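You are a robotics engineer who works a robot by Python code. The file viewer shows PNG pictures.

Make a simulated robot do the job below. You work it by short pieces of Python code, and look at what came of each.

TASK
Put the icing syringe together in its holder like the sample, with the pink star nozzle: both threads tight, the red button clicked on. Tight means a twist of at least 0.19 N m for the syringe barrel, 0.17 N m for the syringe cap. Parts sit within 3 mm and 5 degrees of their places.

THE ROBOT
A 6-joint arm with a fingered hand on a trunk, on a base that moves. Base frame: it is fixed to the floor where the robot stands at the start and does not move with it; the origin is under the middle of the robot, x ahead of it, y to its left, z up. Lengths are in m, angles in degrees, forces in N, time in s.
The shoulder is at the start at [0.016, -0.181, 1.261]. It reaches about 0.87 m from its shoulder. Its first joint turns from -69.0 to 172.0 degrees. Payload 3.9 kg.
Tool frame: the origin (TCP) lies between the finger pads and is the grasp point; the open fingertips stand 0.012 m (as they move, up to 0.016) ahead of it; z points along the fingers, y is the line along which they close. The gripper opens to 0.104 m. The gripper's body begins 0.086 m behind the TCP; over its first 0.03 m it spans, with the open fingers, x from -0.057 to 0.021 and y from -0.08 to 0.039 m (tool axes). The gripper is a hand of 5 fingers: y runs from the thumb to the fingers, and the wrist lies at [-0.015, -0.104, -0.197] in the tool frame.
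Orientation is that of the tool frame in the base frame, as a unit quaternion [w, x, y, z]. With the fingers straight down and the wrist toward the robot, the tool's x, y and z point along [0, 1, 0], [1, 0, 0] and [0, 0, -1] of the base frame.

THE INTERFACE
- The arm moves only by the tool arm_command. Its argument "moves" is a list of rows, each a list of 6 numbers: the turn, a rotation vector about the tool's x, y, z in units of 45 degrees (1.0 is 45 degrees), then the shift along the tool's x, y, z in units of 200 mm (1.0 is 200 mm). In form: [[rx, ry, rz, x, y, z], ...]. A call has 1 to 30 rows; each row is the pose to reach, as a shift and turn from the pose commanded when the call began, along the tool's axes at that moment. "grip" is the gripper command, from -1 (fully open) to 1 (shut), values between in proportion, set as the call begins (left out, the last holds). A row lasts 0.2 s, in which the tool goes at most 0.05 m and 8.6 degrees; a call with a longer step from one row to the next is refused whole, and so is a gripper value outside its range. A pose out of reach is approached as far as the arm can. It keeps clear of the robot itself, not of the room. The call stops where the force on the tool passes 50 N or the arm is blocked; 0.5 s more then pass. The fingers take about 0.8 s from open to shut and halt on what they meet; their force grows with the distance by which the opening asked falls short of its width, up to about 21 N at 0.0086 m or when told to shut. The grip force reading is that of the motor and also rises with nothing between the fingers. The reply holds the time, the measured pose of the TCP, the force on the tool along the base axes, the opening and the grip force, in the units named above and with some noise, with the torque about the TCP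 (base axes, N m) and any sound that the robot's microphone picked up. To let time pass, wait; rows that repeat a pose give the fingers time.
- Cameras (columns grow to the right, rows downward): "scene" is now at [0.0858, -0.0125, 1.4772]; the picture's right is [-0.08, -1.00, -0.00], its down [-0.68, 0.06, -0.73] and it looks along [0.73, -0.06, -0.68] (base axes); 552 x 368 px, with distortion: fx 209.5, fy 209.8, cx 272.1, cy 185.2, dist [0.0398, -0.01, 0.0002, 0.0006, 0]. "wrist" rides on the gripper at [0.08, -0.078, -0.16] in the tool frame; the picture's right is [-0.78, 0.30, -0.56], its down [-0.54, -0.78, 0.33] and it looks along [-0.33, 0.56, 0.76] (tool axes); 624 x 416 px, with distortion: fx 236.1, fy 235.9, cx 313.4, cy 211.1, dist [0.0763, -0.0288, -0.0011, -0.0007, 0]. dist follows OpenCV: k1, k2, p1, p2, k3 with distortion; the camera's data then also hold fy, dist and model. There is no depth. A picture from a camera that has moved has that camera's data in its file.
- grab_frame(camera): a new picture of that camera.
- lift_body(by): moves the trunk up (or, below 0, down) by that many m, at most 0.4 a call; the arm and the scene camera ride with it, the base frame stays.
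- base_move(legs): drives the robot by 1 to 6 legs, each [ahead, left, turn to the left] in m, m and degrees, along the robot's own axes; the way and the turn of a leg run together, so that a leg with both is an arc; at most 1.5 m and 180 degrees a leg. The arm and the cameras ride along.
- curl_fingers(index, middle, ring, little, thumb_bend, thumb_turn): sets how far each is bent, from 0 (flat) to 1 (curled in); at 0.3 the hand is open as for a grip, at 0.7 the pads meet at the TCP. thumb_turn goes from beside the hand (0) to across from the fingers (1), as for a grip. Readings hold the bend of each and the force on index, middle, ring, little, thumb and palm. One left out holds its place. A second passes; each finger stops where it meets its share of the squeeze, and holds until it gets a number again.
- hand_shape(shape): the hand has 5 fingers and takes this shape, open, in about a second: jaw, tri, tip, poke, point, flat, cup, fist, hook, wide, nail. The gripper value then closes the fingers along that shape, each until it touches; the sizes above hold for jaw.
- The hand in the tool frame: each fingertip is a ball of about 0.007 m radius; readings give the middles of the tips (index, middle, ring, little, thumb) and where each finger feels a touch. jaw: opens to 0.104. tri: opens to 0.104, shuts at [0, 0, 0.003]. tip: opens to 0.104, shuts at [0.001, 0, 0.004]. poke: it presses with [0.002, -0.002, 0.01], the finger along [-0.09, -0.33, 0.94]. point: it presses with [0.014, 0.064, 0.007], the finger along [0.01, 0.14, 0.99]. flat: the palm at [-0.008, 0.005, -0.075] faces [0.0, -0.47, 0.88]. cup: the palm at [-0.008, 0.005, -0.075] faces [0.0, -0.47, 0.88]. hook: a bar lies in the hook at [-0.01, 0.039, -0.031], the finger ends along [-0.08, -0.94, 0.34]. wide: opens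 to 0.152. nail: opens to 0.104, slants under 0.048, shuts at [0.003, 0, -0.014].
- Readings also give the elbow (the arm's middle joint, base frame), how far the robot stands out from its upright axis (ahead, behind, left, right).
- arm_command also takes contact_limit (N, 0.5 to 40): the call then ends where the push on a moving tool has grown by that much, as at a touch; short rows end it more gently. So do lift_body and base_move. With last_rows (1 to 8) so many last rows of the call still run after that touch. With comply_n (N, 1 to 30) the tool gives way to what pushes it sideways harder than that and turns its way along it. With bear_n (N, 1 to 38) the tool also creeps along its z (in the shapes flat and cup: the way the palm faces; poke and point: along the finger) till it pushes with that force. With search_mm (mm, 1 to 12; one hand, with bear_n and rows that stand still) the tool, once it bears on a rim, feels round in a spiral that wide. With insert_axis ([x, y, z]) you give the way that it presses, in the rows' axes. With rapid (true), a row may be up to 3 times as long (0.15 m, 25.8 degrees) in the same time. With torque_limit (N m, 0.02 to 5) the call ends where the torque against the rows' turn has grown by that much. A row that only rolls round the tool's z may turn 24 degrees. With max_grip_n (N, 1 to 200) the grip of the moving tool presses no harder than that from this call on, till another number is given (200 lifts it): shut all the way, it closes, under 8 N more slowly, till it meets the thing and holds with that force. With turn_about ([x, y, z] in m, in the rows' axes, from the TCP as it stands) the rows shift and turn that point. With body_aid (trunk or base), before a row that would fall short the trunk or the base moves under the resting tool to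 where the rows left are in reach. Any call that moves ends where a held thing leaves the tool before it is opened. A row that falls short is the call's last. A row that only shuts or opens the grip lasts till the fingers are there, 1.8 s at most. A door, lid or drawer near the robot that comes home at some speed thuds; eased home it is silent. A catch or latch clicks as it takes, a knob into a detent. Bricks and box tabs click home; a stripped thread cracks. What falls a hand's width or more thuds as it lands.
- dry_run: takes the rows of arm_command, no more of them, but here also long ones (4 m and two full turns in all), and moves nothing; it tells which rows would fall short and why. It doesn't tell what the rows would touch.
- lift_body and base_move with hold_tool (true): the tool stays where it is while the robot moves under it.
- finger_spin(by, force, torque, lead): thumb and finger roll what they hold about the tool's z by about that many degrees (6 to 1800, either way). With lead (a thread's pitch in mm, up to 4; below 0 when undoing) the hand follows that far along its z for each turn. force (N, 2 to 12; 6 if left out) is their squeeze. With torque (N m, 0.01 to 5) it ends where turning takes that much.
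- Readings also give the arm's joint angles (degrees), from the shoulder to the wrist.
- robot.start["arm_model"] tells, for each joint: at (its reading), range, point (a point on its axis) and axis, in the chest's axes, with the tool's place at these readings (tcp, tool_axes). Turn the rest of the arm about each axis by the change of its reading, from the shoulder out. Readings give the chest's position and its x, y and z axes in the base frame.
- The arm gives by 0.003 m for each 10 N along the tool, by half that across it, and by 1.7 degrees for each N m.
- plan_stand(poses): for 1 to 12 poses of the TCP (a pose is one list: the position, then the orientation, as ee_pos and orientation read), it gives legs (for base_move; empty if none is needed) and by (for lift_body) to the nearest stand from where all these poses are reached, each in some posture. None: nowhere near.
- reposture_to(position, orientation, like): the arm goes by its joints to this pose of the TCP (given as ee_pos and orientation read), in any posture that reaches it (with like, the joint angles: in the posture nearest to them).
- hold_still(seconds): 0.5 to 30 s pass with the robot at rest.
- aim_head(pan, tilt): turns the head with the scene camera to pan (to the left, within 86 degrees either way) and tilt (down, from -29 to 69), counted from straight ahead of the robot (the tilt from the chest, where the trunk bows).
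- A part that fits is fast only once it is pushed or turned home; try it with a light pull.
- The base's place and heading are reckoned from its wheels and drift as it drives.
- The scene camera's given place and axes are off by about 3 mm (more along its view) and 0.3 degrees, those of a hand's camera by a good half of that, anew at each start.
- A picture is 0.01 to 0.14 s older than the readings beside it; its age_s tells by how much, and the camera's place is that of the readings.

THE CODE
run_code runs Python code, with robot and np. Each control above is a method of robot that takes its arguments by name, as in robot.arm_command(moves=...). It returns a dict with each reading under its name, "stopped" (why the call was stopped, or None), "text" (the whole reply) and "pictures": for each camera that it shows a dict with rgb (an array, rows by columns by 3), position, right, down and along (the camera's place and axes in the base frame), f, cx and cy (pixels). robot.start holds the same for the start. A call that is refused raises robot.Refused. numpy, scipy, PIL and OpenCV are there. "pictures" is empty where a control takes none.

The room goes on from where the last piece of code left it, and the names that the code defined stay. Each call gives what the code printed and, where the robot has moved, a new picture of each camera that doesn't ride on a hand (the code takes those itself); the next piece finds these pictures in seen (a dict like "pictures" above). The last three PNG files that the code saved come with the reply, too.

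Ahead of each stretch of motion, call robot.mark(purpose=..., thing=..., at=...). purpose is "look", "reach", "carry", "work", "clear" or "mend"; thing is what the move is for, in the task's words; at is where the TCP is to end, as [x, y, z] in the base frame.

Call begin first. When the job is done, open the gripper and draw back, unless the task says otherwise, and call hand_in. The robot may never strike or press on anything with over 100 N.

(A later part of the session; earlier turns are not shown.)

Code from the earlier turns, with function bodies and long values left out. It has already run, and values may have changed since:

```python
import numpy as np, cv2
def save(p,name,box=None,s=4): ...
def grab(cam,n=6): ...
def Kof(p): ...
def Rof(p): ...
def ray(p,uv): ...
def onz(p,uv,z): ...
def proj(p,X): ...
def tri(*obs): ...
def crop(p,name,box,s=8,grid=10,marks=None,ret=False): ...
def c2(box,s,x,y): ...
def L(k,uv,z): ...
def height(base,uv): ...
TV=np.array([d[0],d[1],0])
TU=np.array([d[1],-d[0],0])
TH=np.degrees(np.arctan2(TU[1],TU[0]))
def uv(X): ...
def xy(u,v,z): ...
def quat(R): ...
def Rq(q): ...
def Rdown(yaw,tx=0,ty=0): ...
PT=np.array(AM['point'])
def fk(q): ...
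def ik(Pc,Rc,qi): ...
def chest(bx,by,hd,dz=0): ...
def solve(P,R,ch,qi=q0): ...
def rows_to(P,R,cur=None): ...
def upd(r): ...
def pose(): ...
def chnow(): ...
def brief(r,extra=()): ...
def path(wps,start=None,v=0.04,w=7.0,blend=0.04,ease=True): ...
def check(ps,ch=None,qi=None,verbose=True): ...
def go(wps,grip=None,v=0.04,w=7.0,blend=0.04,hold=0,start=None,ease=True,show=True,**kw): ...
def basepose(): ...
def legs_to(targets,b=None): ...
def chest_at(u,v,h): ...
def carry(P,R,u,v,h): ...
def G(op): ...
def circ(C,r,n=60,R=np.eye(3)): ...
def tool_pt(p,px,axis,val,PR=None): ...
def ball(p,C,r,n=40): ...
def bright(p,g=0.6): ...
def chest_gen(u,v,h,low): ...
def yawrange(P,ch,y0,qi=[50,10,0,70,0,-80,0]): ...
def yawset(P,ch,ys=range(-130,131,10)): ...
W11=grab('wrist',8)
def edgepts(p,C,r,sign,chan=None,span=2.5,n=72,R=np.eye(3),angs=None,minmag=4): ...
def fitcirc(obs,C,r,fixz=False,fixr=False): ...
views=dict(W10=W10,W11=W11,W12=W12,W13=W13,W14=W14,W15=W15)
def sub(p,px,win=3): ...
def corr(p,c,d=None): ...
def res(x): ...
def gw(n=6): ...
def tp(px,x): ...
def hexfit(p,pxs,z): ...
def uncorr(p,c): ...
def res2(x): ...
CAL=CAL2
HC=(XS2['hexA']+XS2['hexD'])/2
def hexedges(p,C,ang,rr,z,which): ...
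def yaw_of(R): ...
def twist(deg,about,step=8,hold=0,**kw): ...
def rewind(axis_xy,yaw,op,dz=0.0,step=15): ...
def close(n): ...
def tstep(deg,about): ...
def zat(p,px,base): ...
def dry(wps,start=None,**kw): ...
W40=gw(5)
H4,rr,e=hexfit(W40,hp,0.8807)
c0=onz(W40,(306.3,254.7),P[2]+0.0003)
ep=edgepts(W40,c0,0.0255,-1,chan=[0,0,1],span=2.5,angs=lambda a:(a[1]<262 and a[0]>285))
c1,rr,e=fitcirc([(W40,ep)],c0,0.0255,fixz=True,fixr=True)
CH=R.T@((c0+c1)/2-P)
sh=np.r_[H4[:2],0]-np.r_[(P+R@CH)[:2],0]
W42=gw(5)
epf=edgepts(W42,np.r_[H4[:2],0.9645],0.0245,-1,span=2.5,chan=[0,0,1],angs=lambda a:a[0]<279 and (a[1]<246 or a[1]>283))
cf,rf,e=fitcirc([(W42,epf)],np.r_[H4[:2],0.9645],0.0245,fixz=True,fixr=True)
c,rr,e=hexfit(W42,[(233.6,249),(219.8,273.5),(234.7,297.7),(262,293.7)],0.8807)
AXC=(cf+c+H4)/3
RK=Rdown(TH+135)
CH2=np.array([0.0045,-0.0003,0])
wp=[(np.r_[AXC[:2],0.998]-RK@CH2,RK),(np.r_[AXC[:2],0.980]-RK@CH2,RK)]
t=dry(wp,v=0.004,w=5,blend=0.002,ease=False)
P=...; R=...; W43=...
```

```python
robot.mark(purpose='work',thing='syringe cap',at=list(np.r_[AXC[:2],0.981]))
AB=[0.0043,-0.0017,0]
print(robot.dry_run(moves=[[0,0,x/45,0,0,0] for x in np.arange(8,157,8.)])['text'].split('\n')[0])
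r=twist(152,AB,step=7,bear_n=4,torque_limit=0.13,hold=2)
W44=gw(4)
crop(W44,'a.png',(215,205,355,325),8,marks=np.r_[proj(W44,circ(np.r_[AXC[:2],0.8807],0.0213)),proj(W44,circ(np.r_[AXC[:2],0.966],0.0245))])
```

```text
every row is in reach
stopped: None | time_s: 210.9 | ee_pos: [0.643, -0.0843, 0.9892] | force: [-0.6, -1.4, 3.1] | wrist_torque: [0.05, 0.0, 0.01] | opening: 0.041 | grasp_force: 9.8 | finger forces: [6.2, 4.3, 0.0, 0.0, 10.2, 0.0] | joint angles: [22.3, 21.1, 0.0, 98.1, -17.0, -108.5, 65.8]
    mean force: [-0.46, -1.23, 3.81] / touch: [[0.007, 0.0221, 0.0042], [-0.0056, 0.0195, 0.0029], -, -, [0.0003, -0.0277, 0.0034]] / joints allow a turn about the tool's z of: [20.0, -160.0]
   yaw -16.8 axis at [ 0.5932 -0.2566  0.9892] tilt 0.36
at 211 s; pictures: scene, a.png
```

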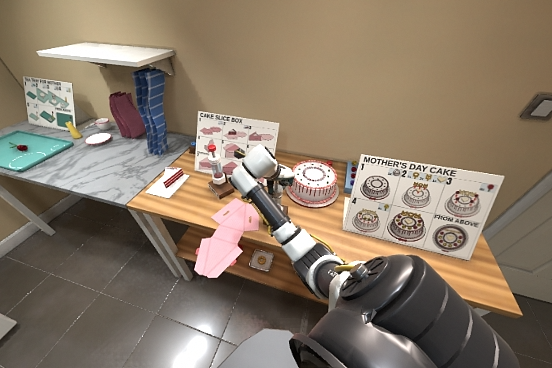

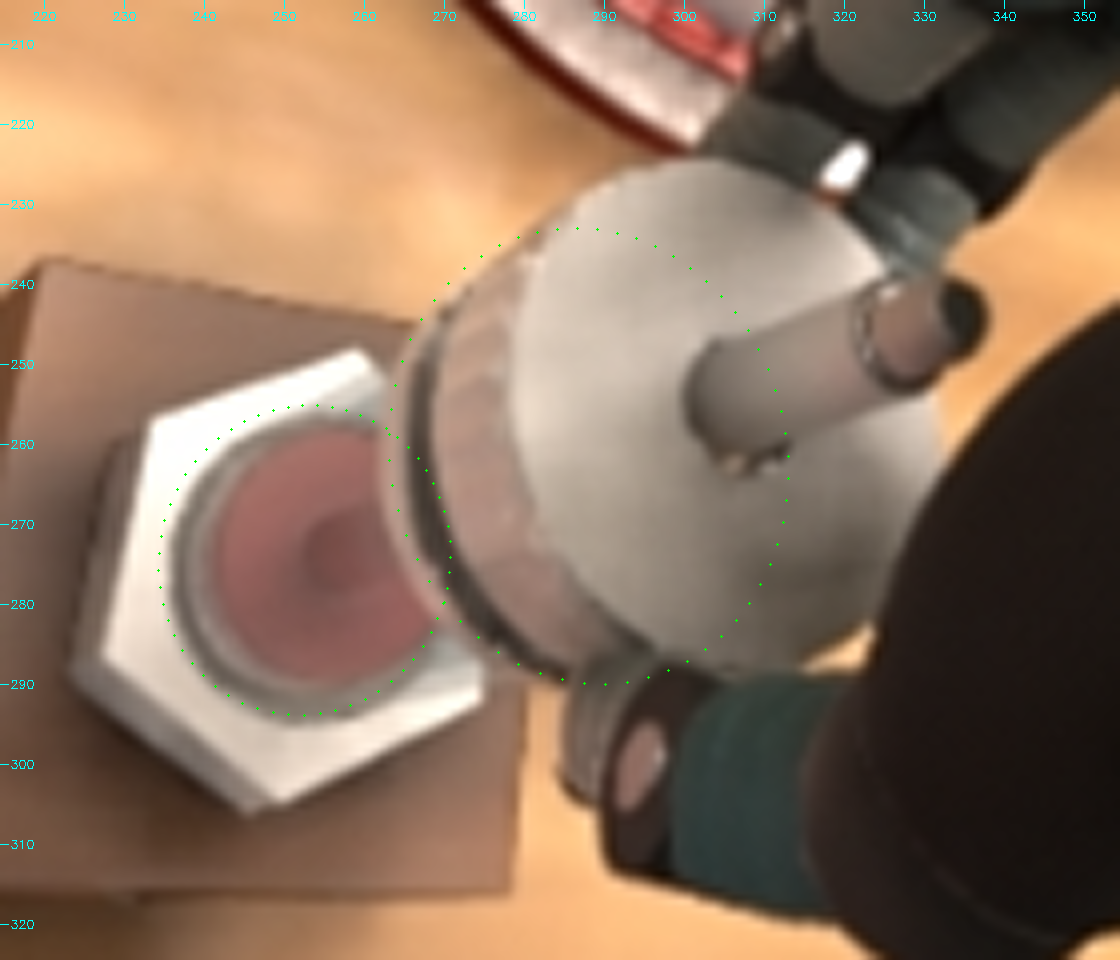

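```python
AXC=xy(0.5922,-0.2558,0)
def stroke(ax,op,dz,y0,deg,n=8,lim=0.13,step=7):
    r=rewind(ax,y0,op,dz=dz)
    if r['stopped'] or 'out of reach' in r['text']: return r,None
    r=upd(robot.arm_command(moves=[[0]*6]*2,grip=1.0,max_grip_n=n));brief(r)
    P,R=pose();AB=list(R.T@(np.r_[ax[:2],P[2]]-P))
    return twist(deg,AB,step=step,bear_n=3,torque_limit=lim,hold=2),AB
for i in range(2):
    r,AB=stroke(AXC,0.07,0.0015 if i==0 else 0.0028,137,157,n=7)
    if r['stopped'] or AB is None or abs(r['wrist_torque'][2])>0.1: break
W45=gw(4)
crop(W45,'a.png',(215,205,355,325),8,marks=np.r_[proj(W45,circ(np.r_[AXC[:2],0.8807],0.0213)),proj(W45,circ(np.r_[AXC[:2],0.966],0.0245))])
```

```text
stopped: None | time_s: 214.2 | ee_pos: [0.6397, -0.0783, 0.9887] | force: [0.2, 0.0, 0.5] | wrist_torque: [-0.01, 0.0, -0.01] | opening: 0.069 | grasp_force: 0.1 | finger forces: [0.0, 0.0, 0.0, 0.0, 0.0, 0.1] | joint angles: [32.3, 47.0, 0.0, 77.2, 80.3, -104.9, -72.0]
    joints allow a turn about the tool's z of: [170.0, -10.0]
   yaw 136.9 [ 0.5921 -0.2545  0.9887]
stopped: None | time_s: 216.6 | ee_pos: [0.6393, -0.0787, 0.9883] | force: [-1.0, 0.1, -1.0] | wrist_torque: [0.0, -0.02, -0.03] | opening: 0.0431 | grasp_force: 6.7 | finger forces: [3.0, 3.6, 0.0, 0.0, 6.7, 0.0] | joint angles: [31.9, 47.1, 0.0, 77.6, 80.3, -104.6, -71.7]
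    mean force: [0.14, 0.03, 0.13] / touch: [[0.0065, 0.0227, 0.0036], [-0.0069, 0.0227, 0.004], -, -, [-0.0003, -0.0258, 0.0027]] / joints allow a turn about the tool's z of: [170.0, -10.0]
stopped: None | time_s: 221.8 | ee_pos: [0.6406, -0.0809, 0.9871] | force: [-1.2, -0.6, 3.3] | wrist_torque: [-0.03, 0.1, 0.06] | opening: 0.0425 | grasp_force: 6.8 | finger forces: [3.2, 3.3, 0.0, 0.1, 7.3, 0.0] | joint angles: [23.5, 19.7, 0.0, 96.0, -19.1, -109.0, 68.0]
    mean force: [-1.36, -1.05, 3.68] / touch: [[0.0066, 0.0229, 0.0045], [-0.0073, 0.0234, 0.0033], -, -, [0.0, -0.0259, 0.003]] / joints allow a turn about the tool's z of: [10.0, -170.0]
   yaw -20.0 axis at [ 0.5913 -0.2565  0.9871] tilt 0.7
stopped: None | time_s: 225.1 | ee_pos: [0.6414, -0.0779, 0.9874] | force: [-0.4, -0.5, 0.6] | wrist_torque: [-0.01, 0.01, 0.01] | opening: 0.0725 | grasp_force: 0.0 | finger forces: [0.0, 0.1, 0.1, 0.0, 0.1, 0.1] | joint angles: [32.6, 46.7, 0.0, 76.6, 79.8, -105.3, -72.7]
    joints allow a turn about the tool's z of: [170.0, -10.0]
   yaw 137.2 [ 0.5938 -0.2546  0.9874]
stopped: None | time_s: 227.1 | ee_pos: [0.6412, -0.0784, 0.9873] | force: [-0.8, -0.3, 1.3] | wrist_torque: [0.0, 0.06, 0.01] | opening: 0.0414 | grasp_force: 7.1 | finger forces: [3.2, 4.4, 0.0, 0.0, 6.6, 0.0] | joint angles: [32.5, 46.8, 0.0, 76.8, 79.9, -105.2, -72.4]
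    mean force: [0.07, 0.24, 0.36] / touch: [[0.0068, 0.0209, 0.0037], [-0.009, 0.0197, 0.0048], -, -, [-0.0007, -0.0288, 0.0027]] / joints allow a turn about the tool's z of: [170.0, -10.0]
stopped: None | time_s: 232.2 | ee_pos: [0.6397, -0.0819, 0.9851] | force: [1.1, 0.2, 4.0] | wrist_torque: [0.0, 0.03, 0.07] | opening: 0.0409 | grasp_force: 7.3 | finger forces: [3.5, 4.4, 0.0, 0.0, 7.0, 0.0] | joint angles: [23.1, 19.6, 0.0, 96.5, -19.2, -109.2, 68.1]
    mean force: [0.76, 0.09, 3.31] / touch: [[0.0077, 0.0188, 0.0048], [-0.0077, 0.019, 0.004], -, -, [-0.001, -0.0289, 0.0031]] / joints allow a turn about the tool's z of: [10.0, -170.0]
   yaw -20.1 axis at [ 0.592  -0.2567  0.9851] tilt 0.58
at 232 s; pictures: scene, a.png
```

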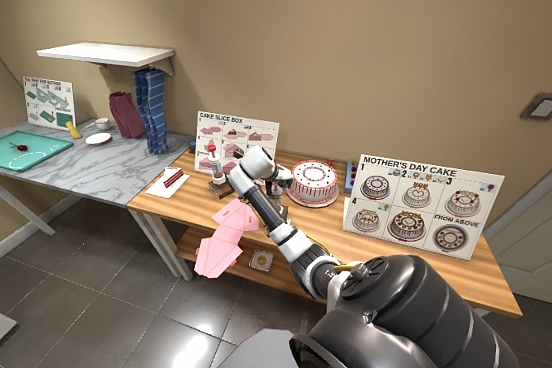

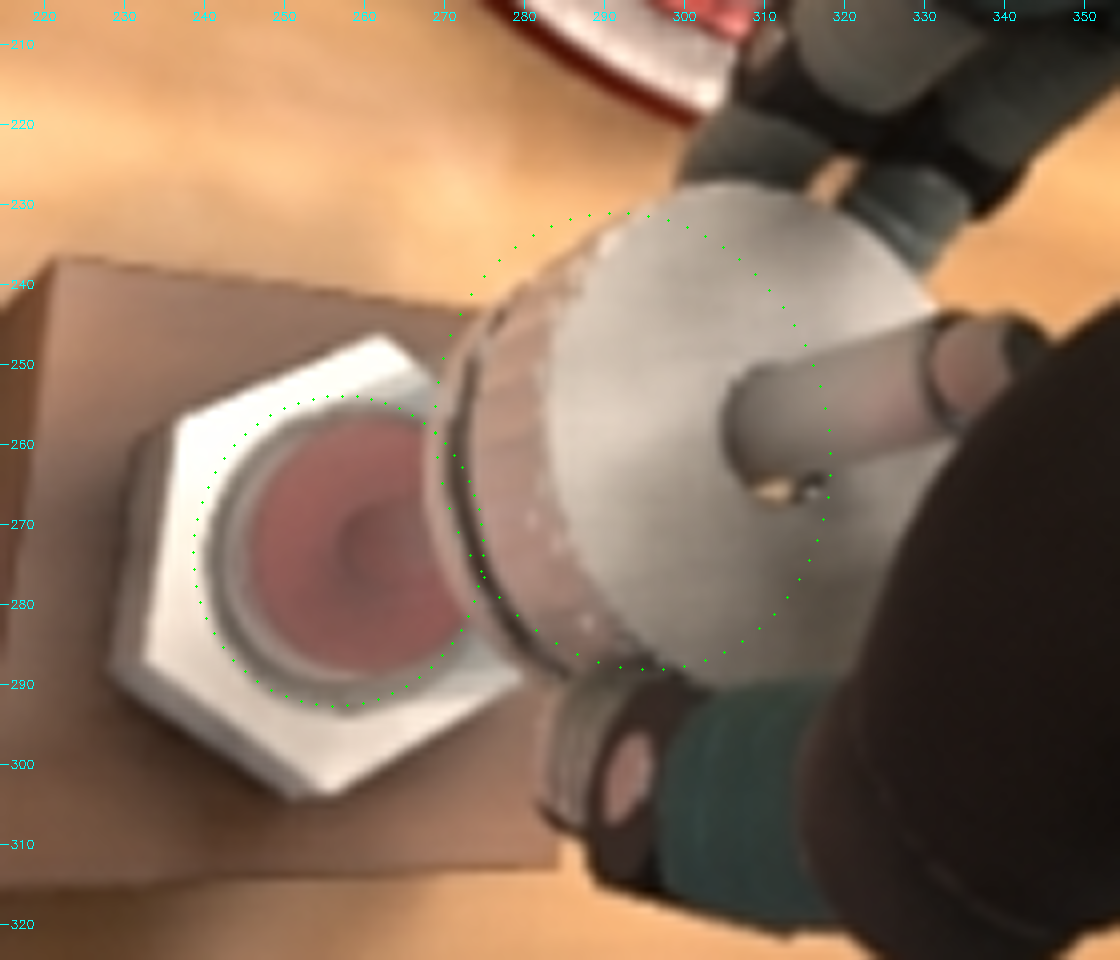

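```python
def stroke(ax,op,dz,y0,deg,n=7,lim=0.12,step=7):
    r=rewind(ax,y0,op,dz=dz)
    if r['stopped'] or 'out of reach' in r['text']: return r,None
    r=upd(robot.arm_command(moves=[[0]*6]*2,grip=1.0,max_grip_n=n))
    P,R=pose();AB=R.T@(np.r_[ax[:2],P[2]]-P);ft=np.array(r['fingertips'])
    cy=((ft[0,1]+ft[1,1])/2+ft[4,1])/2+0.001;print('   felt centre y',round(cy,4),AB,r['finger forces'])
    AB=[float(AB[0]),float(0.6*cy+0.4*AB[1]),0]
    return twist(deg,AB,step=step,bear_n=3,torque_limit=lim,hold=2),AB
for i in range(3):
    r,AB=stroke(AXC,0.07,0.0025,137,155)
    if r['stopped'] or AB is None or abs(r['wrist_torque'][2])>0.11: break
W46=gw(4)
crop(W46,'a.png',(215,205,355,325),8,marks=np.r_[proj(W46,circ(np.r_[AXC[:2],0.8807],0.0213)),proj(W46,circ(np.r_[AXC[:2],0.966],0.0245))])
```

```text
stopped: None | time_s: 235.5 | ee_pos: [0.639, -0.0789, 0.9869] | force: [-0.3, 0.0, -0.3] | wrist_torque: [-0.02, -0.03, 0.01] | opening: 0.0706 | grasp_force: 0.0 | finger forces: [0.1, 0.1, 0.1, 0.0, 0.0, 0.0] | joint angles: [32.1, 46.8, 0.0, 77.2, 80.2, -104.9, -72.6]
    joints allow a turn about the tool's z of: [170.0, -10.0]
   yaw 137.3 [ 0.5913 -0.2549  0.9869]
   felt centre y -0.002 [ 0.     -0.0013  0.    ] [3.3, 3.5, 0.0, 0.0, 6.2, 0.0]
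stopped: None | time_s: 242.8 | ee_pos: [0.6414, -0.0791, 0.9842] | force: [-1.5, -0.2, 3.1] | wrist_torque: [-0.06, 0.06, 0.07] | opening: 0.0421 | grasp_force: 6.8 | finger forces: [3.0, 3.2, 0.0, 0.0, 7.2, 0.1] | joint angles: [22.7, 20.3, 0.0, 96.6, -17.8, -107.9, 67.0]
    mean force: [-1.53, -0.97, 3.54] / touch: [[0.0065, 0.0219, 0.0039], [-0.0076, 0.0218, 0.0044], -, -, [0.0004, -0.0267, 0.0025]] / joints allow a turn about the tool's z of: [20.0, -160.0]
   yaw -18.1 axis at [ 0.5919 -0.2552  0.9842] tilt 0.47
stopped: None | time_s: 246.1 | ee_pos: [0.642, -0.0803, 0.9848] | force: [-0.3, 0.1, 0.3] | wrist_torque: [-0.02, 0.0, 0.02] | opening: 0.0705 | grasp_force: 0.1 | finger forces: [0.0, 0.1, 0.1, 0.1, 0.1, 0.1] | joint angles: [32.1, 47.0, 0.0, 76.8, 80.2, -104.9, -73.0]
    joints allow a turn about the tool's z of: [170.0, -10.0]
   yaw 137.1 [ 0.5937 -0.2571  0.9848]
   felt centre y 0.0015 [ 0.0004  0.0023 -0.    ] [2.6, 2.8, 0.1, 0.1, 5.1, 0.0]
stopped: None | time_s: 253.2 | ee_pos: [0.6391, -0.0808, 0.9828] | force: [-0.6, -0.1, 2.2] | wrist_torque: [0.01, 0.03, 0.04] | opening: 0.0444 | grasp_force: 7.3 | finger forces: [2.7, 3.7, 0.0, 0.0, 6.6, 0.0] | joint angles: [22.6, 19.5, 0.0, 96.7, -19.0, -108.1, 66.7]
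    mean force: [0.1, -0.03, 3.23] / touch: [[0.0071, 0.0247, 0.0038], [-0.0078, 0.025, 0.0034], -, -, [0.0002, -0.0237, 0.0035]] / joints allow a turn about the tool's z of: [20.0, -160.0]
   yaw -18.1 axis at [ 0.5927 -0.2569  0.9828] tilt 0.51
stopped: None | time_s: 256.4 | ee_pos: [0.6383, -0.0775, 0.9847] | force: [-0.8, -0.1, 0.0] | wrist_torque: [0.01, 0.01, 0.0] | opening: 0.0706 | grasp_force: 0.0 | finger forces: [0.0, 0.0, 0.1, 0.1, 0.0, 0.0] | joint angles: [32.1, 46.7, 0.0, 76.9, 80.0, -104.7, -72.8]
    joints allow a turn about the tool's z of: [170.0, -10.0]
   yaw 137.3 [ 0.591  -0.2533  0.9847]
   felt centre y -0.002 [ 0.0002 -0.0014  0.    ] [2.4, 3.6, 0.1, 0.0, 6.2, 0.0]
stopped: None | time_s: 263.3 | ee_pos: [0.6416, -0.0802, 0.9822] | force: [-1.3, 0.1, 1.7] | wrist_torque: [0.0, 0.04, 0.05] | opening: 0.0433 | grasp_force: 7.4 | finger forces: [2.2, 4.0, 0.0, 0.0, 7.4, 0.0] | joint angles: [22.6, 20.3, 0.0, 96.5, -17.9, -107.7, 67.0]
    mean force: [-1.11, -0.66, 3.39] / touch: [[0.0074, 0.0204, 0.0042], [-0.0077, 0.0207, 0.0038], -, -, [-0.0011, -0.0271, 0.0027]] / joints allow a turn about the tool's z of: [20.0, -160.0]
   yaw -18.1 axis at [ 0.5918 -0.2561  0.9822] tilt 0.23
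at 263 s; pictures: scene, a.png
```

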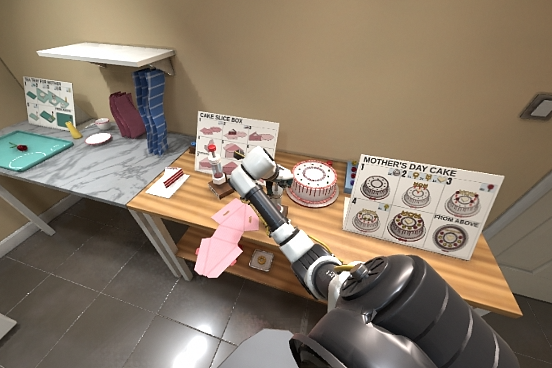

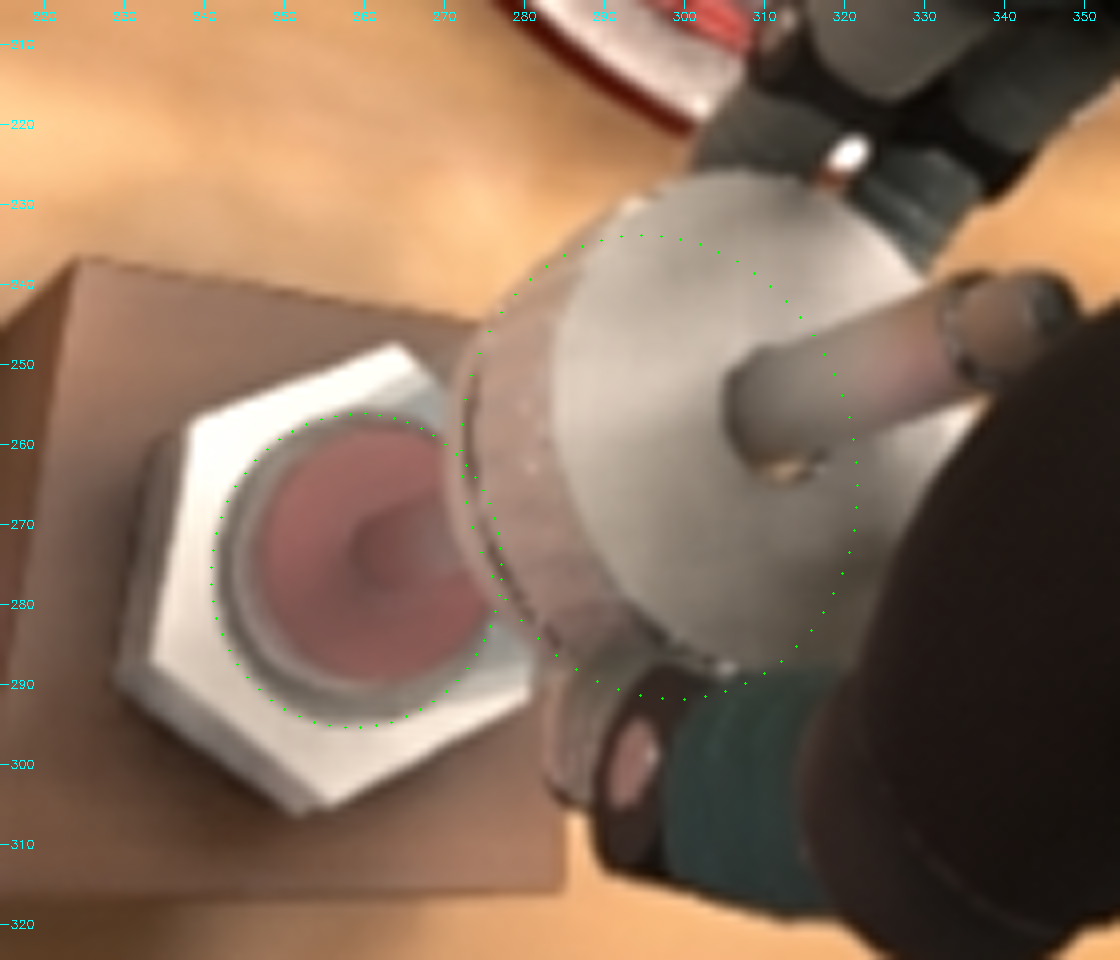

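```python
r,AB=stroke(AXC,0.07,0.001,139,157,step=6)
W47=gw(4)
crop(W47,'a.png',(215,205,355,325),8)
```

```text
stopped: None | time_s: 267.5 | ee_pos: [0.6418, -0.0781, 0.9806] | force: [-0.2, -0.2, 0.2] | wrist_torque: [-0.01, -0.01, -0.01] | opening: 0.0708 | grasp_force: 0.0 | finger forces: [0.1, 0.0, 0.1, 0.0, 0.1, 0.1] | joint angles: [33.4, 45.6, 0.0, 74.8, 78.7, -106.6, -75.6]
    joints allow a turn about the tool's z of: [170.0, -10.0]
   yaw 139.2 [ 0.5942 -0.2549  0.9806]
   felt centre y -0.001 [ 0.0016  0.0011 -0.    ] [3.2, 3.4, 0.1, 0.0, 6.2, 0.0]
stopped: stopped in row 27: the torque grew by the amount asked; the commanded pose is now the measured one | time_s: 275.1 | ee_pos: [0.6421, -0.0825, 0.9793] | force: [-0.5, 0.7, -0.1] | wrist_torque: [0.0, 0.04, 0.03] | opening: 0.0435 | grasp_force: 7.2 | finger forces: [3.6, 3.2, 0.0, 0.1, 6.6, 0.0] | joint angles: [18.8, 23.0, 0.0, 101.1, -12.2, -103.9, 61.1]
    touch: [[0.0073, 0.0231, 0.0043], [-0.007, 0.0218, 0.0033], -, -, [0.0003, -0.0275, 0.0024]] / joints allow a turn about the tool's z of: [30.0, -160.0] / stopped in row 27: the torque grew by the amount asked; the commanded pose is now the measured one
   yaw -7.8 axis at [ 0.5933 -0.2576  0.9793] tilt 0.23
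at 275 s; pictures: scene, a.png
```

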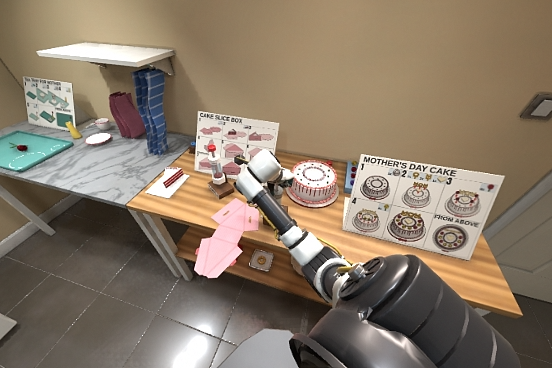

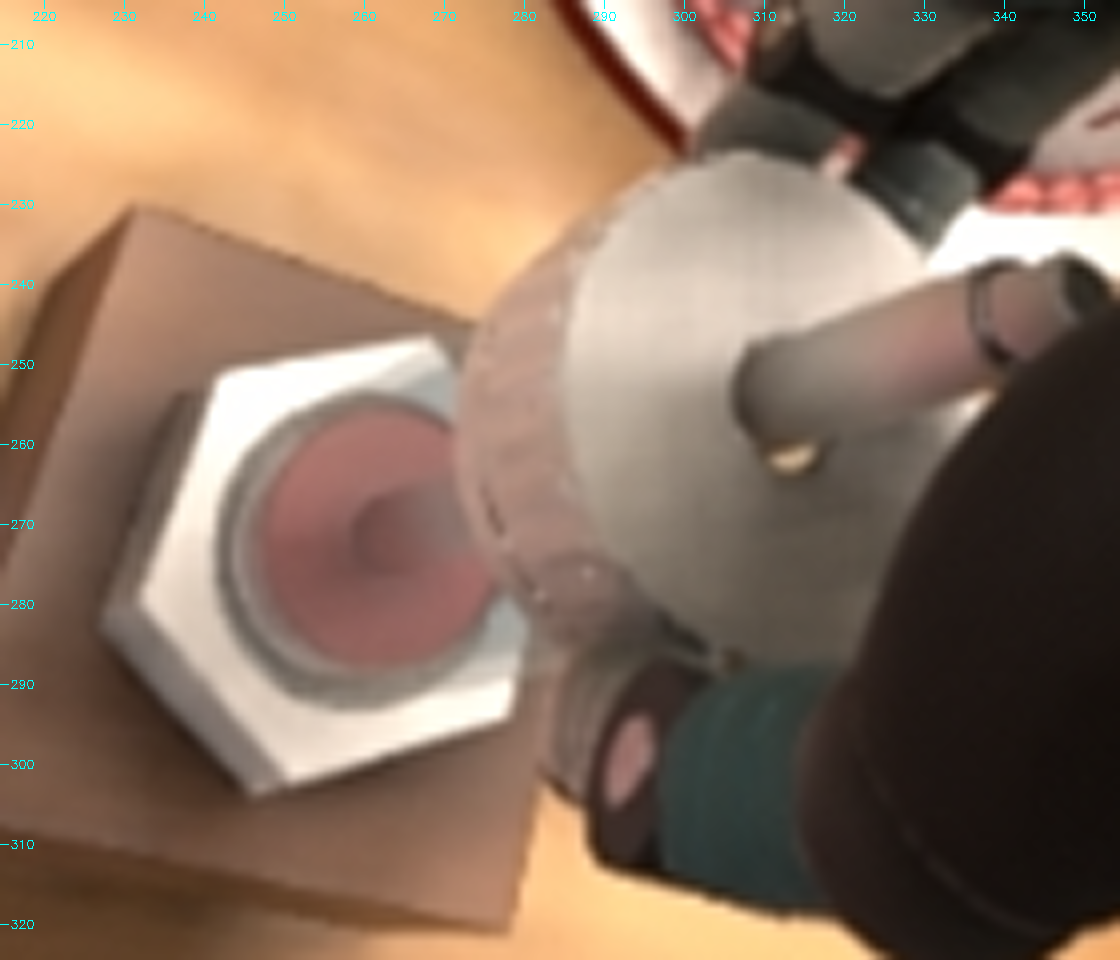

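```python
r=upd(robot.arm_command(moves=[[0]*6]*2,grip=1.0,max_grip_n=14));brief(r)
for i in range(7):
    r=tstep(4 if i<2 else 3,AB)
    if r['wrist_torque'][2]>0.235 or 'out of reach' in r['text'] or r['stopped']: break
print(r['text'].split('\n')[-3:])
```

```text
stopped: None | time_s: 275.7 | ee_pos: [0.6418, -0.082, 0.9793] | force: [0.4, 0.6, -0.4] | wrist_torque: [0.02, 0.03, 0.05] | opening: 0.0426 | grasp_force: 14.3 | finger forces: [7.4, 6.7, 0.1, 0.0, 13.3, 0.0] | joint angles: [18.9, 22.9, 0.0, 101.1, -12.2, -103.9, 61.1]
    mean force: [-0.13, 0.24, -0.1] / touch: [[0.0072, 0.0211, 0.0041], [-0.007, 0.0218, 0.0028], -, -, [-0.0003, -0.0254, 0.0029]] / joints allow a turn about the tool's z of: [30.0, -160.0]
yaw -11.8 T [0.01, 0.05, 0.2] F [0.4, 1.4, -0.4] [7.5, 6.8, 0.1, 0.0, 13.3, 0.1] None []
yaw -15.6 T [0.01, 0.02, 0.21] F [0.0, 0.1, -0.4] [7.5, 6.6, 0.0, 0.0, 13.7, 0.1] None []
yaw -18.9 T [-0.01, 0.0, 0.29] F [0.5, 0.5, -0.3] [8.2, 6.3, 0.0, 0.0, 12.8, 0.0] None []
['chest position: [0.1105, -0.4641, 1.303]', 'chest axes: [[0.1995, 0.9799, -0.0089], [-0.9799, 0.1995, 0.0029], [0.0046, 0.0082, 1.0]]', 'head pan, tilt: [-42.1, 42.0]']
at 278 s; pictures: scene
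```

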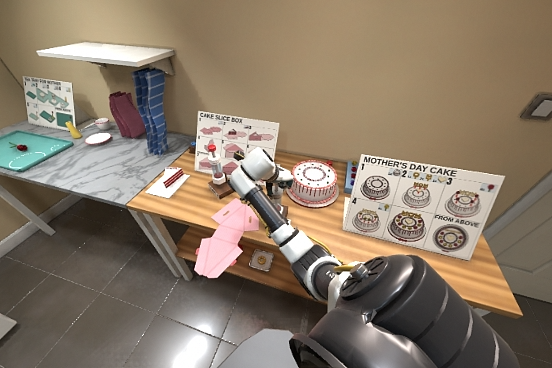

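```python
r=upd(robot.hold_still(seconds=0.5));brief(r)
W48=gw(4);crop(W48,'a.png',(215,205,355,325),8)
# button and its surroundings, from the earlier wrist picture, shifted by the drift since then
p10=corr(views['W10'],CAL)
DR=np.r_[(AXC-HC)[:2],0];print('drift',uv(DR))
crop(p10,'b.png',(190,130,330,240),9)
for k,px,z in [('btn',(234.3,163),0.835),('wall',(230,151.5),0.819),('wall2',(180,156.5),0.819),('foam BL',(268,149),0.845),('foam FL',(307,226),0.845),('cake',(253,245.5),0.905),('cake back',(246,194),0.905),('cake left',(188,248),0.905),('sign1 foot',(104.5,230),0.82)]: print(k,uv(onz(p10,px,z)))
print(tri((p10,(253,245.5)),(corr(W11,CAL),(355,154))))
```

```text
stopped: None | time_s: 278.7 | ee_pos: [0.6422, -0.0806, 0.9789] | force: [-0.7, 0.4, 0.8] | wrist_torque: [0.03, 0.02, 0.26] | opening: 0.0416 | grasp_force: 14.2 | finger forces: [8.2, 6.2, 0.0, 0.0, 13.0, 0.0] | joint angles: [22.4, 20.0, 0.0, 96.3, -18.2, -108.0, 67.8]
    mean force: [0.15, 0.9, -0.17] / touch: [[0.0082, 0.0221, 0.0037], [-0.0061, 0.0219, 0.003], -, -, [-0.0011, -0.0257, 0.0032]]
drift [-0.0087  0.0274  0.    ]
btn [ 1.0491 -0.4493  0.835 ]
wall [ 1.0941 -0.4576  0.819 ]
wall2 [ 1.0972 -0.3492  0.819 ]
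foam BL [ 1.0677 -0.542   0.845 ]
foam FL [ 0.8425 -0.5417  0.845 ]
cake [ 0.8285 -0.3917  0.905 ]
cake back [ 0.9295 -0.4187  0.905 ]
cake left [ 0.8611 -0.2978  0.905 ]
sign1 foot [ 0.9657 -0.1974  0.82  ]
(array([ 0.9013, -0.1421,  0.9168]), [0.0008, 0.0008])
at 279 s; pictures: scene, a.png, b.png
```

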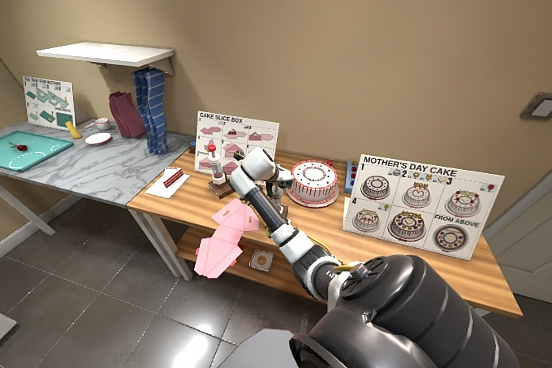

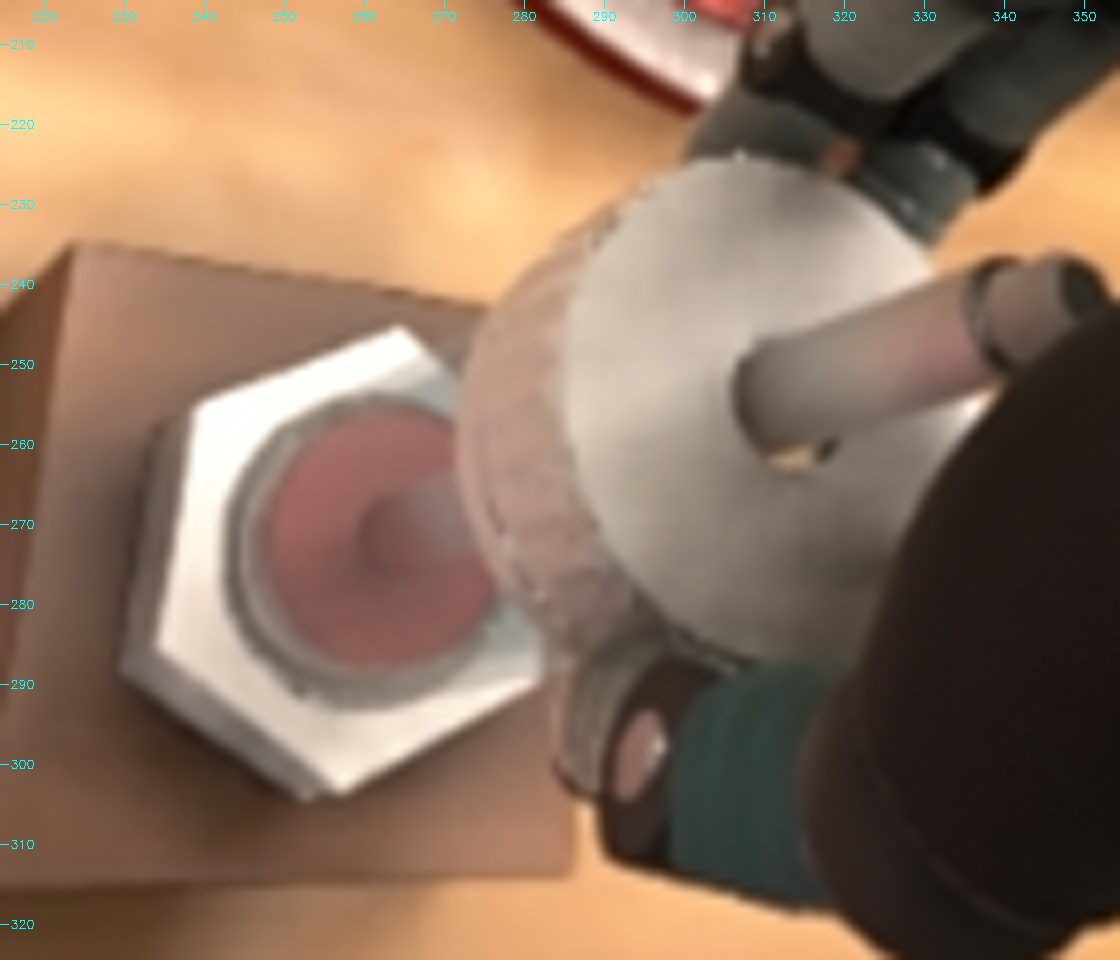

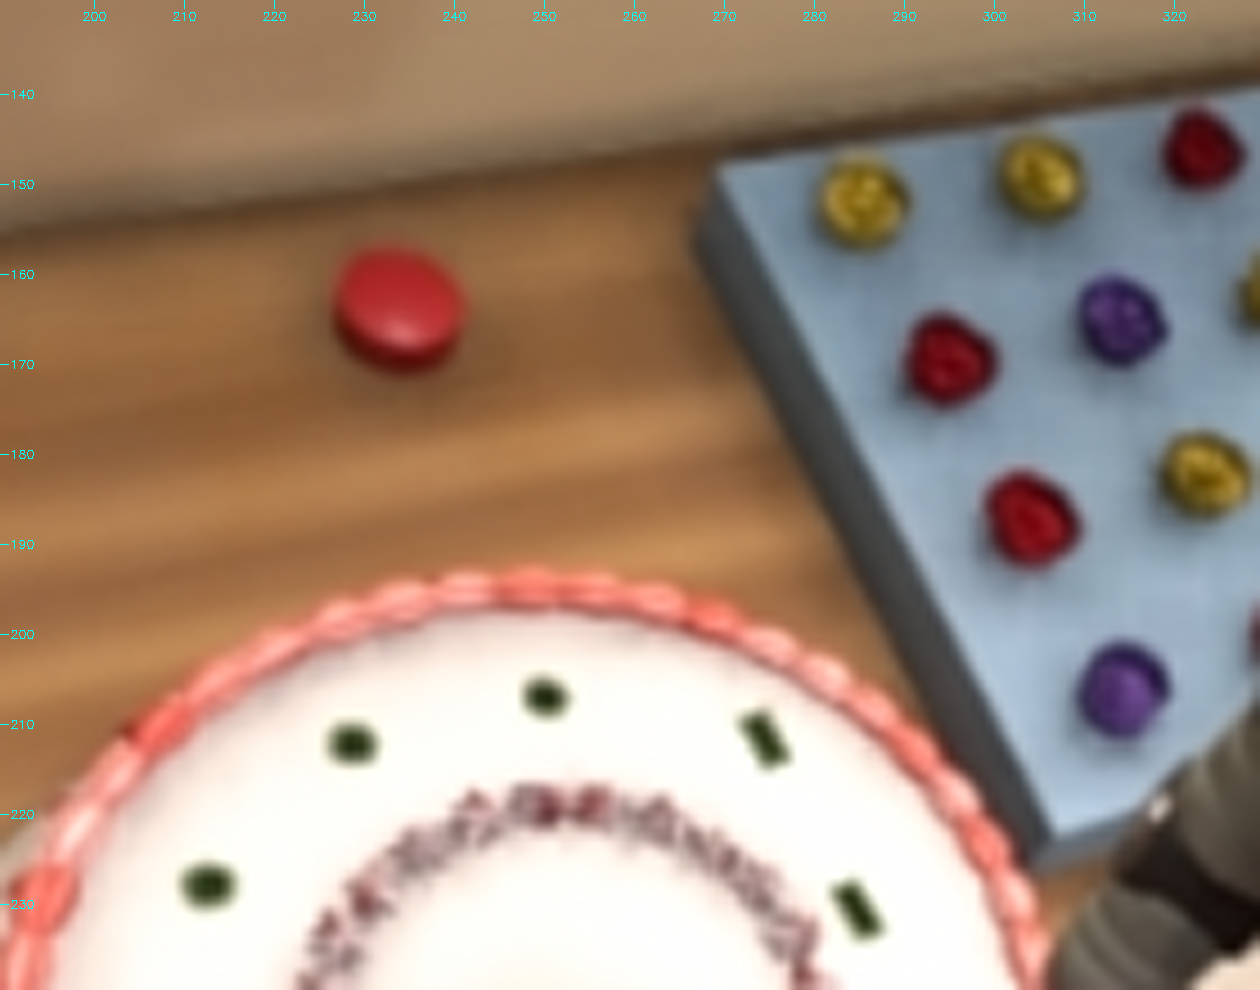

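```python
PAP=np.array([onz(W40,px,0.817) for px in [(140,200),(100,181),(58,131),(62,114),(102,91)]]);print([uv(x)[:2].round(3) for x in PAP])
S11b=grab('scene',2)
s2b=onz(S11b,(343,229.5),0.819);print('sign2 BL',uv(s2b))
o,d=ray(S11b,(362,154.5));s2t=o+d*(1.08-o[2])/d[2];print('sign2 TL',uv(s2t))
BN=onz(p10,(234.3,163),0.835)+DR;print(uv(BN))
def segd(a,b,c,d,n=25):
    A=a+np.linspace(0,1,n)[:,None]*(b-a);B=c+np.linspace(0,1,n)[:,None]*(d-c);return np.linalg.norm(A[:,None]-B[None],axis=2).min()
SY=(np.r_[AXC[:2],0.88],np.r_[AXC[:2],1.03]);CK=xy(0.816,-0.362,0.917)
def clear(pts):
    sh,el,wr=pts[1],pts[3],pts[5]
    s=min(segd(sh,el,s2b,s2t),segd(el,wr,s2b,s2t));y=min(segd(sh,el,*SY),segd(el,wr,*SY))
    A=el+np.linspace(0,1,20)[:,None]*(wr-el);rr=np.maximum(np.linalg.norm((A-CK)[:,:2],axis=1)-0.1,0);c=np.hypot(rr,A[:,2]-CK[2]).min()
    return np.array([s,y,c]).round(3)
RBt=Rdown(TH-40,0,14)
for st in [(0.22,-0.42,62),(0.24,-0.42,55),(0.24,-0.45,62),(0.24,-0.40,70),(0.25,-0.42,45)]:
    ch=chest_at(*st);print(st,'paper',np.linalg.norm((PAP-xy(st[0],st[1],0))[:,:2],axis=1).min().round(3),'sh',uv(ch[0]+ch[1]@PT[1]).round(3))
    q=[45,45,0,40,10,-50,50]
    for P_ in [np.r_[BN[:2],0.833],np.r_[BN[:2],0.88],BN+[0,0,0.15]-0.05*TU+0.03*TV,BN+[0,0,0.23]-0.1*TU+0.08*TV]:
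        q,e,pts=solve(P_,RBt,ch,q);print('    ',uv(P_).round(2),q.round(0),round(e,4),'elb',uv(pts[3]).round(2),clear(pts))
```

```text
[array([ 0.409, -0.189]), array([ 0.362, -0.187]), array([ 0.295, -0.149]), array([ 0.284, -0.125]), array([ 0.293, -0.063])]
sign2 BL [ 0.6387 -0.5245  0.819 ]
sign2 TL [ 0.7905 -0.5169  1.08  ]
[ 1.0404 -0.4219  0.835 ]
(0.22, -0.42, 62) paper 0.273 sh [ 0.385 -0.494  1.304]
     [ 1.04 -0.42  0.83] [ 20.  43.   0.  45.   3. -56.  94.] 0.0 elb [ 0.63 -0.5   1.08] [0.06  0.251 0.104]
     [ 1.04 -0.42  0.88] [ 15.  48.   0.  58.   9. -65.  94.] 0.0 elb [ 0.64 -0.53  1.09] [0.048 0.279 0.151]
     [ 0.99 -0.39  0.98] [  2.  61.   0.  88.  22. -86. 106.] 0.0 elb [ 0.66 -0.6   1.14] [0.088 0.312 0.244]
     [ 0.94 -0.34  1.06] [  13.   57.    0.  101.   19. -106.  104.] 0.0 elb [ 0.66 -0.57  1.14] [0.124 0.291 0.261]
(0.24, -0.42, 55) paper 0.263 sh [ 0.394 -0.513  1.304]
     [ 1.04 -0.42  0.83] [ 26.  35.   0.  46.  -5. -58.  90.] 0.0 elb [ 0.63 -0.5   1.07] [0.061 0.248 0.104]
     [ 1.04 -0.42  0.88] [ 23.  38.   0.  58.  -1. -68.  89.] 0.0 elb [ 0.64 -0.52  1.08] [0.052 0.268 0.151]
     [ 0.99 -0.39  0.98] [ 18.  43.   0.  86.   4. -92.  91.] 0.0 elb [ 0.64 -0.56  1.08] [0.077 0.281 0.206]
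     [ 0.94 -0.34  1.06] [  27.   36.    0.   96.   -4. -109.   85.] 0.0 elb [ 0.64 -0.5   1.08] [0.128 0.24  0.205]
(0.24, -0.45, 62) paper 0.29 sh [ 0.405 -0.524  1.304]
     [ 1.04 -0.42  0.83] [ 18.  40.   0.  51.   1. -61.  96.] 0.0 elb [ 0.64 -0.53  1.07] [0.042 0.273 0.104]
     [ 1.04 -0.42  0.88] [ 15.  45.   0.  62.   6. -70.  96.] 0.0 elb [ 0.65 -0.56  1.08] [0.033 0.295 0.151]
     [ 0.99 -0.39  0.98] [  8.  54.   0.  90.  15. -92. 103.] 0.0 elb [ 0.67 -0.6   1.11] [0.071 0.31  0.229]
     [ 0.94 -0.34  1.06] [  20.   47.    0.  100.    7. -111.   97.] 0.0 elb [ 0.67 -0.55  1.1 ] [0.107 0.275 0.227]
(0.24, -0.4, 70) paper 0.245 sh [ 0.413 -0.45   1.304]
     [ 1.04 -0.42  0.83] [-14.  58.   0.  65.  22. -57. 114.] 0.0 elb [ 0.67 -0.56  1.13] [0.027 0.305 0.104]
     [ 1.04 -0.42  0.88] [-30.  72.   0.  76.  33. -56. 126.] 0.0 elb [ 0.7  -0.58  1.2 ] [0.064 0.338 0.151]
     [ 0.99 -0.39  0.98] [-24.  82.   0.  90.  42. -82. 129.] 0.0487 elb [ 0.72 -0.55  1.25] [0.146 0.323 0.239]
     [ 0.94 -0.34  1.06] [  -8.   80.    0.  103.   41. -106.  127.] 0.0517 elb [ 0.73 -0.54  1.24] [0.17  0.313 0.326]
(0.25, -0.42, 45) paper 0.259 sh [ 0.386 -0.539  1.304]
     [ 1.04 -0.42  0.83] [ 39.  23.   0.  35. -18. -54.  86.] 0.0 elb [ 0.63 -0.48  1.08] [0.075 0.23  0.104]
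     [ 1.04 -0.42  0.88] [ 36.  25.   0.  48. -13. -64.  82.] 0.0 elb [ 0.63 -0.49  1.08] [0.069 0.242 0.151]
     [ 0.99 -0.39  0.98] [ 32.  24.   0.  77. -12. -89.  78.] 0.0 elb [ 0.61 -0.5   1.06] [0.1   0.239 0.19 ]
     [ 0.94 -0.34  1.06] [  38.   16.    0.   87.  -21. -104.   73.] 0.0 elb [ 0.61 -0.45  1.07] [0.165 0.194 0.2  ]
at 279 s; pictures: none, as the robot has not moved
```

```python
save(W43,'a.png',None,2)
RBt=Rdown(TH-55,0,14)
for st in [(0.22,-0.38,55),(0.22,-0.36,50),(0.24,-0.39,45),(0.20,-0.35,58),(0.19,-0.33,62),(0.24,-0.40,50)]:
    ch=chest_at(*st);print(st,'paper',np.linalg.norm((PAP-xy(st[0],st[1],0))[:,:2],axis=1).min().round(3),'sh',uv(ch[0]+ch[1]@PT[1]).round(3))
    q=[45,45,0,40,10,-50,50]
    for P_ in [np.r_[BN[:2],0.833],np.r_[BN[:2],0.88],BN+[0,0,0.15]-0.02*TU+0.05*TV]:
        q,e,pts=solve(P_,RBt,ch,q);print('    ',uv(P_).round(2),q.round(0),round(e,4),'elb',uv(pts[3]).round(2),clear(pts))
```

```text
(0.22, -0.38, 55) paper 0.24 sh [ 0.374 -0.473  1.304]
     [ 1.04 -0.42  0.83] [ 38.  35.   0.  26. -12. -56. 101.] 0.0 elb [ 0.64 -0.43  1.11] [0.116 0.191 0.105]
     [ 1.04 -0.42  0.88] [ 32.  38.   0.  43.  -6. -69.  98.] 0.0 elb [ 0.63 -0.46  1.1 ] [0.1   0.216 0.151]
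     [ 1.02 -0.37  0.98] [ 33.  38.   0.  63.  -6. -90.  95.] 0.0 elb [ 0.64 -0.45  1.1 ] [0.131 0.215 0.204]
(0.22, -0.36, 50) paper 0.224 sh [ 0.366 -0.466  1.304]
     [ 1.04 -0.42  0.83] [ 51.  31.   0.   7. -23. -46. 102.] 0.0001 elb [ 0.65 -0.39  1.14] [0.135 0.187 0.105]
     [ 1.04 -0.42  0.88] [ 38.  33.   0.  38. -11. -65.  95.] 0.0 elb [ 0.63 -0.44  1.1 ] [0.113 0.198 0.151]
     [ 1.02 -0.37  0.98] [ 39.  33.   0.  59. -11. -87.  91.] 0.0 elb [ 0.63 -0.43  1.1 ] [0.146 0.195 0.205]
(0.24, -0.39, 45) paper 0.237 sh [ 0.376 -0.509  1.304]
     [ 1.04 -0.42  0.83] [ 51.  23.   0.  12. -28. -51. 104.] 0.0 elb [ 0.65 -0.42  1.13] [0.12  0.201 0.105]
     [ 1.04 -0.42  0.88] [ 43.  25.   0.  36. -19. -66.  96.] 0.0 elb [ 0.63 -0.45  1.1 ] [0.106 0.208 0.151]
     [ 1.02 -0.37  0.98] [ 44.  22.   0.  56. -20. -87.  89.] 0.0 elb [ 0.63 -0.43  1.1 ] [0.147 0.194 0.204]
(0.2, -0.35, 58) paper 0.222 sh [ 0.359 -0.435  1.304]
     [ 1.04 -0.42  0.83] [ 44.  40.   0.   9. -12. -45. 100.] 0.0012 elb [ 0.64 -0.38  1.14] [0.141 0.173 0.105]
     [ 1.04 -0.42  0.88] [ 29.  44.   0.  39.  -0. -64.  97.] 0.0 elb [ 0.63 -0.44  1.11] [0.113 0.201 0.151]
     [ 1.02 -0.37  0.98] [ 28.  47.   0.  63.   3. -87.  97.] 0.0 elb [ 0.63 -0.45  1.12] [0.137 0.218 0.216]
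(0.19, -0.33, 62) paper 0.209 sh [ 0.355 -0.404  1.304]
     [ 1.04 -0.42  0.83] [ 38.  45.   0.  11.  -4. -44.  97.] 0.002 elb [ 0.64 -0.37  1.14] [0.147 0.161 0.105]
     [ 1.04 -0.42  0.88] [ 21.  51.   0.  40.   9. -62.  99.] 0.0 elb [ 0.63 -0.43  1.12] [0.115 0.201 0.151]
     [ 1.02 -0.37  0.98] [ 15.  58.   0.  67.  17. -85. 103.] 0.0 elb [ 0.64 -0.47  1.14] [0.135 0.242 0.235]
(0.24, -0.4, 50) paper 0.245 sh [ 0.386 -0.506  1.304]
     [ 1.04 -0.42  0.83] [ 41.  27.   0.  28. -19. -59. 102.] 0.0 elb [ 0.64 -0.44  1.1 ] [0.107 0.203 0.105]
     [ 1.04 -0.42  0.88] [ 36.  30.   0.  44. -14. -70.  97.] 0.0 elb [ 0.64 -0.46  1.09] [0.095 0.22  0.151]
     [ 1.02 -0.37  0.98] [ 39.  28.   0.  61. -15. -90.  92.] 0.0 elb [ 0.64 -0.45  1.1 ] [0.133 0.208 0.197]
at 279 s; pictures: a.png
```

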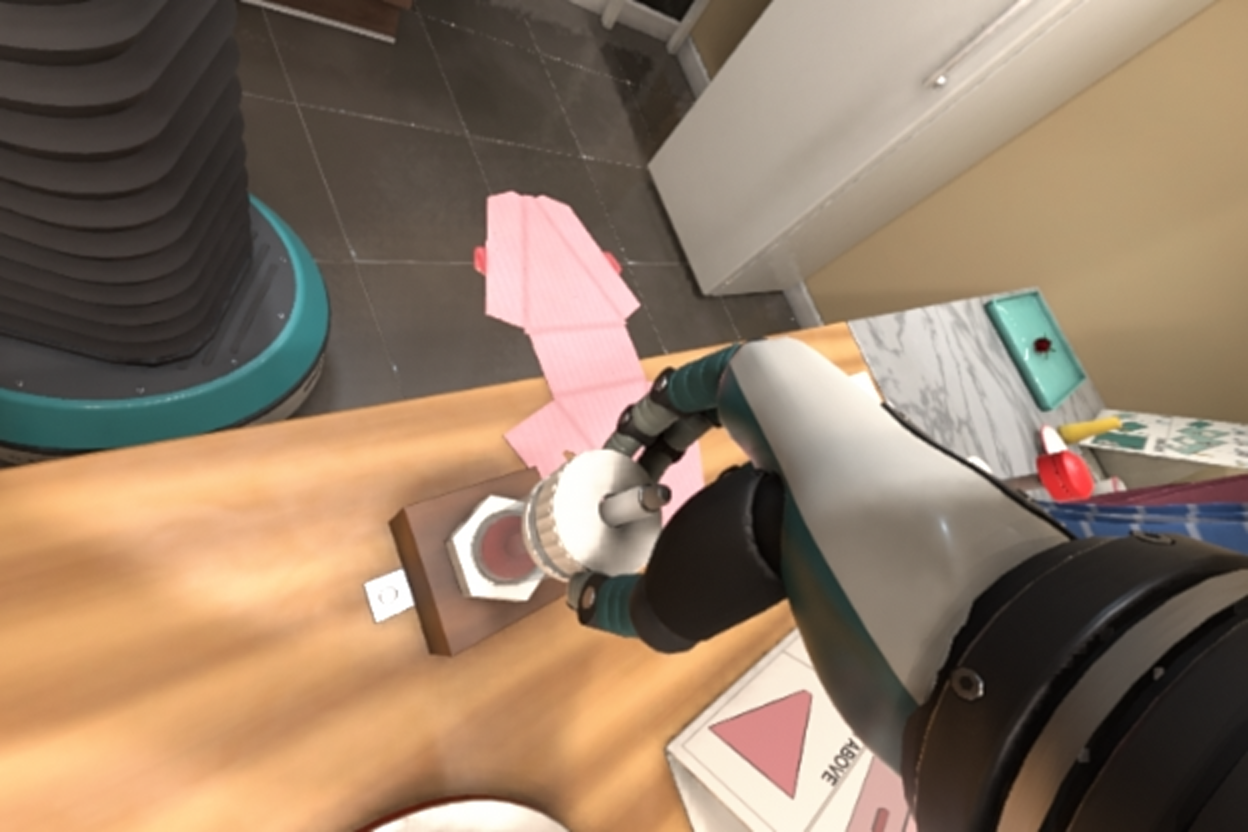

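```python
b=np.r_[basepose()[:2],0];hd=np.radians(basepose()[2]);Rb=np.array([[np.cos(hd),np.sin(hd)],[-np.sin(hd),np.cos(hd)]])
for px in [(118,2),(121,40),(123,80),(126,120)]:
    o,d=ray(W43,px);t=np.dot(b[:2]-o[:2],d[:2])/np.dot(d[:2],d[:2]);X=o+t*d;print(px,np.linalg.norm((X-b)[:2]).round(3),X[2].round(2),Rb@(X-b)[:2])
for z in [0.2,0.25,0.3]:
    print(z,[(Rb@(onz(W43,px,z)-b)[:2]).round(2).tolist() for px in [(0,168),(60,181),(85,180),(105,170),(126,130),(164,150),(100,205)]])
```

```text
(118, 2) 0.176 0.71 [0.1661 0.0585]
(121, 40) 0.177 0.62 [0.1676 0.0586]
(123, 80) 0.176 0.5 [0.1664 0.0585]
(126, 120) 0.177 0.34 [0.167  0.0585]
0.2 [[-0.05, -0.15], [0.07, -0.14], [0.11, -0.12], [0.15, -0.06], [0.15, 0.11], [0.27, 0.08], [0.17, -0.18]]
0.25 [[-0.03, -0.16], [0.08, -0.16], [0.13, -0.14], [0.16, -0.09], [0.16, 0.08], [0.27, 0.05], [0.18, -0.2]]
0.3 [[-0.01, -0.18], [0.1, -0.18], [0.14, -0.16], [0.17, -0.11], [0.17, 0.05], [0.28, 0.02], [0.19, -0.22]]
at 279 s; pictures: none, as the robot has not moved
```

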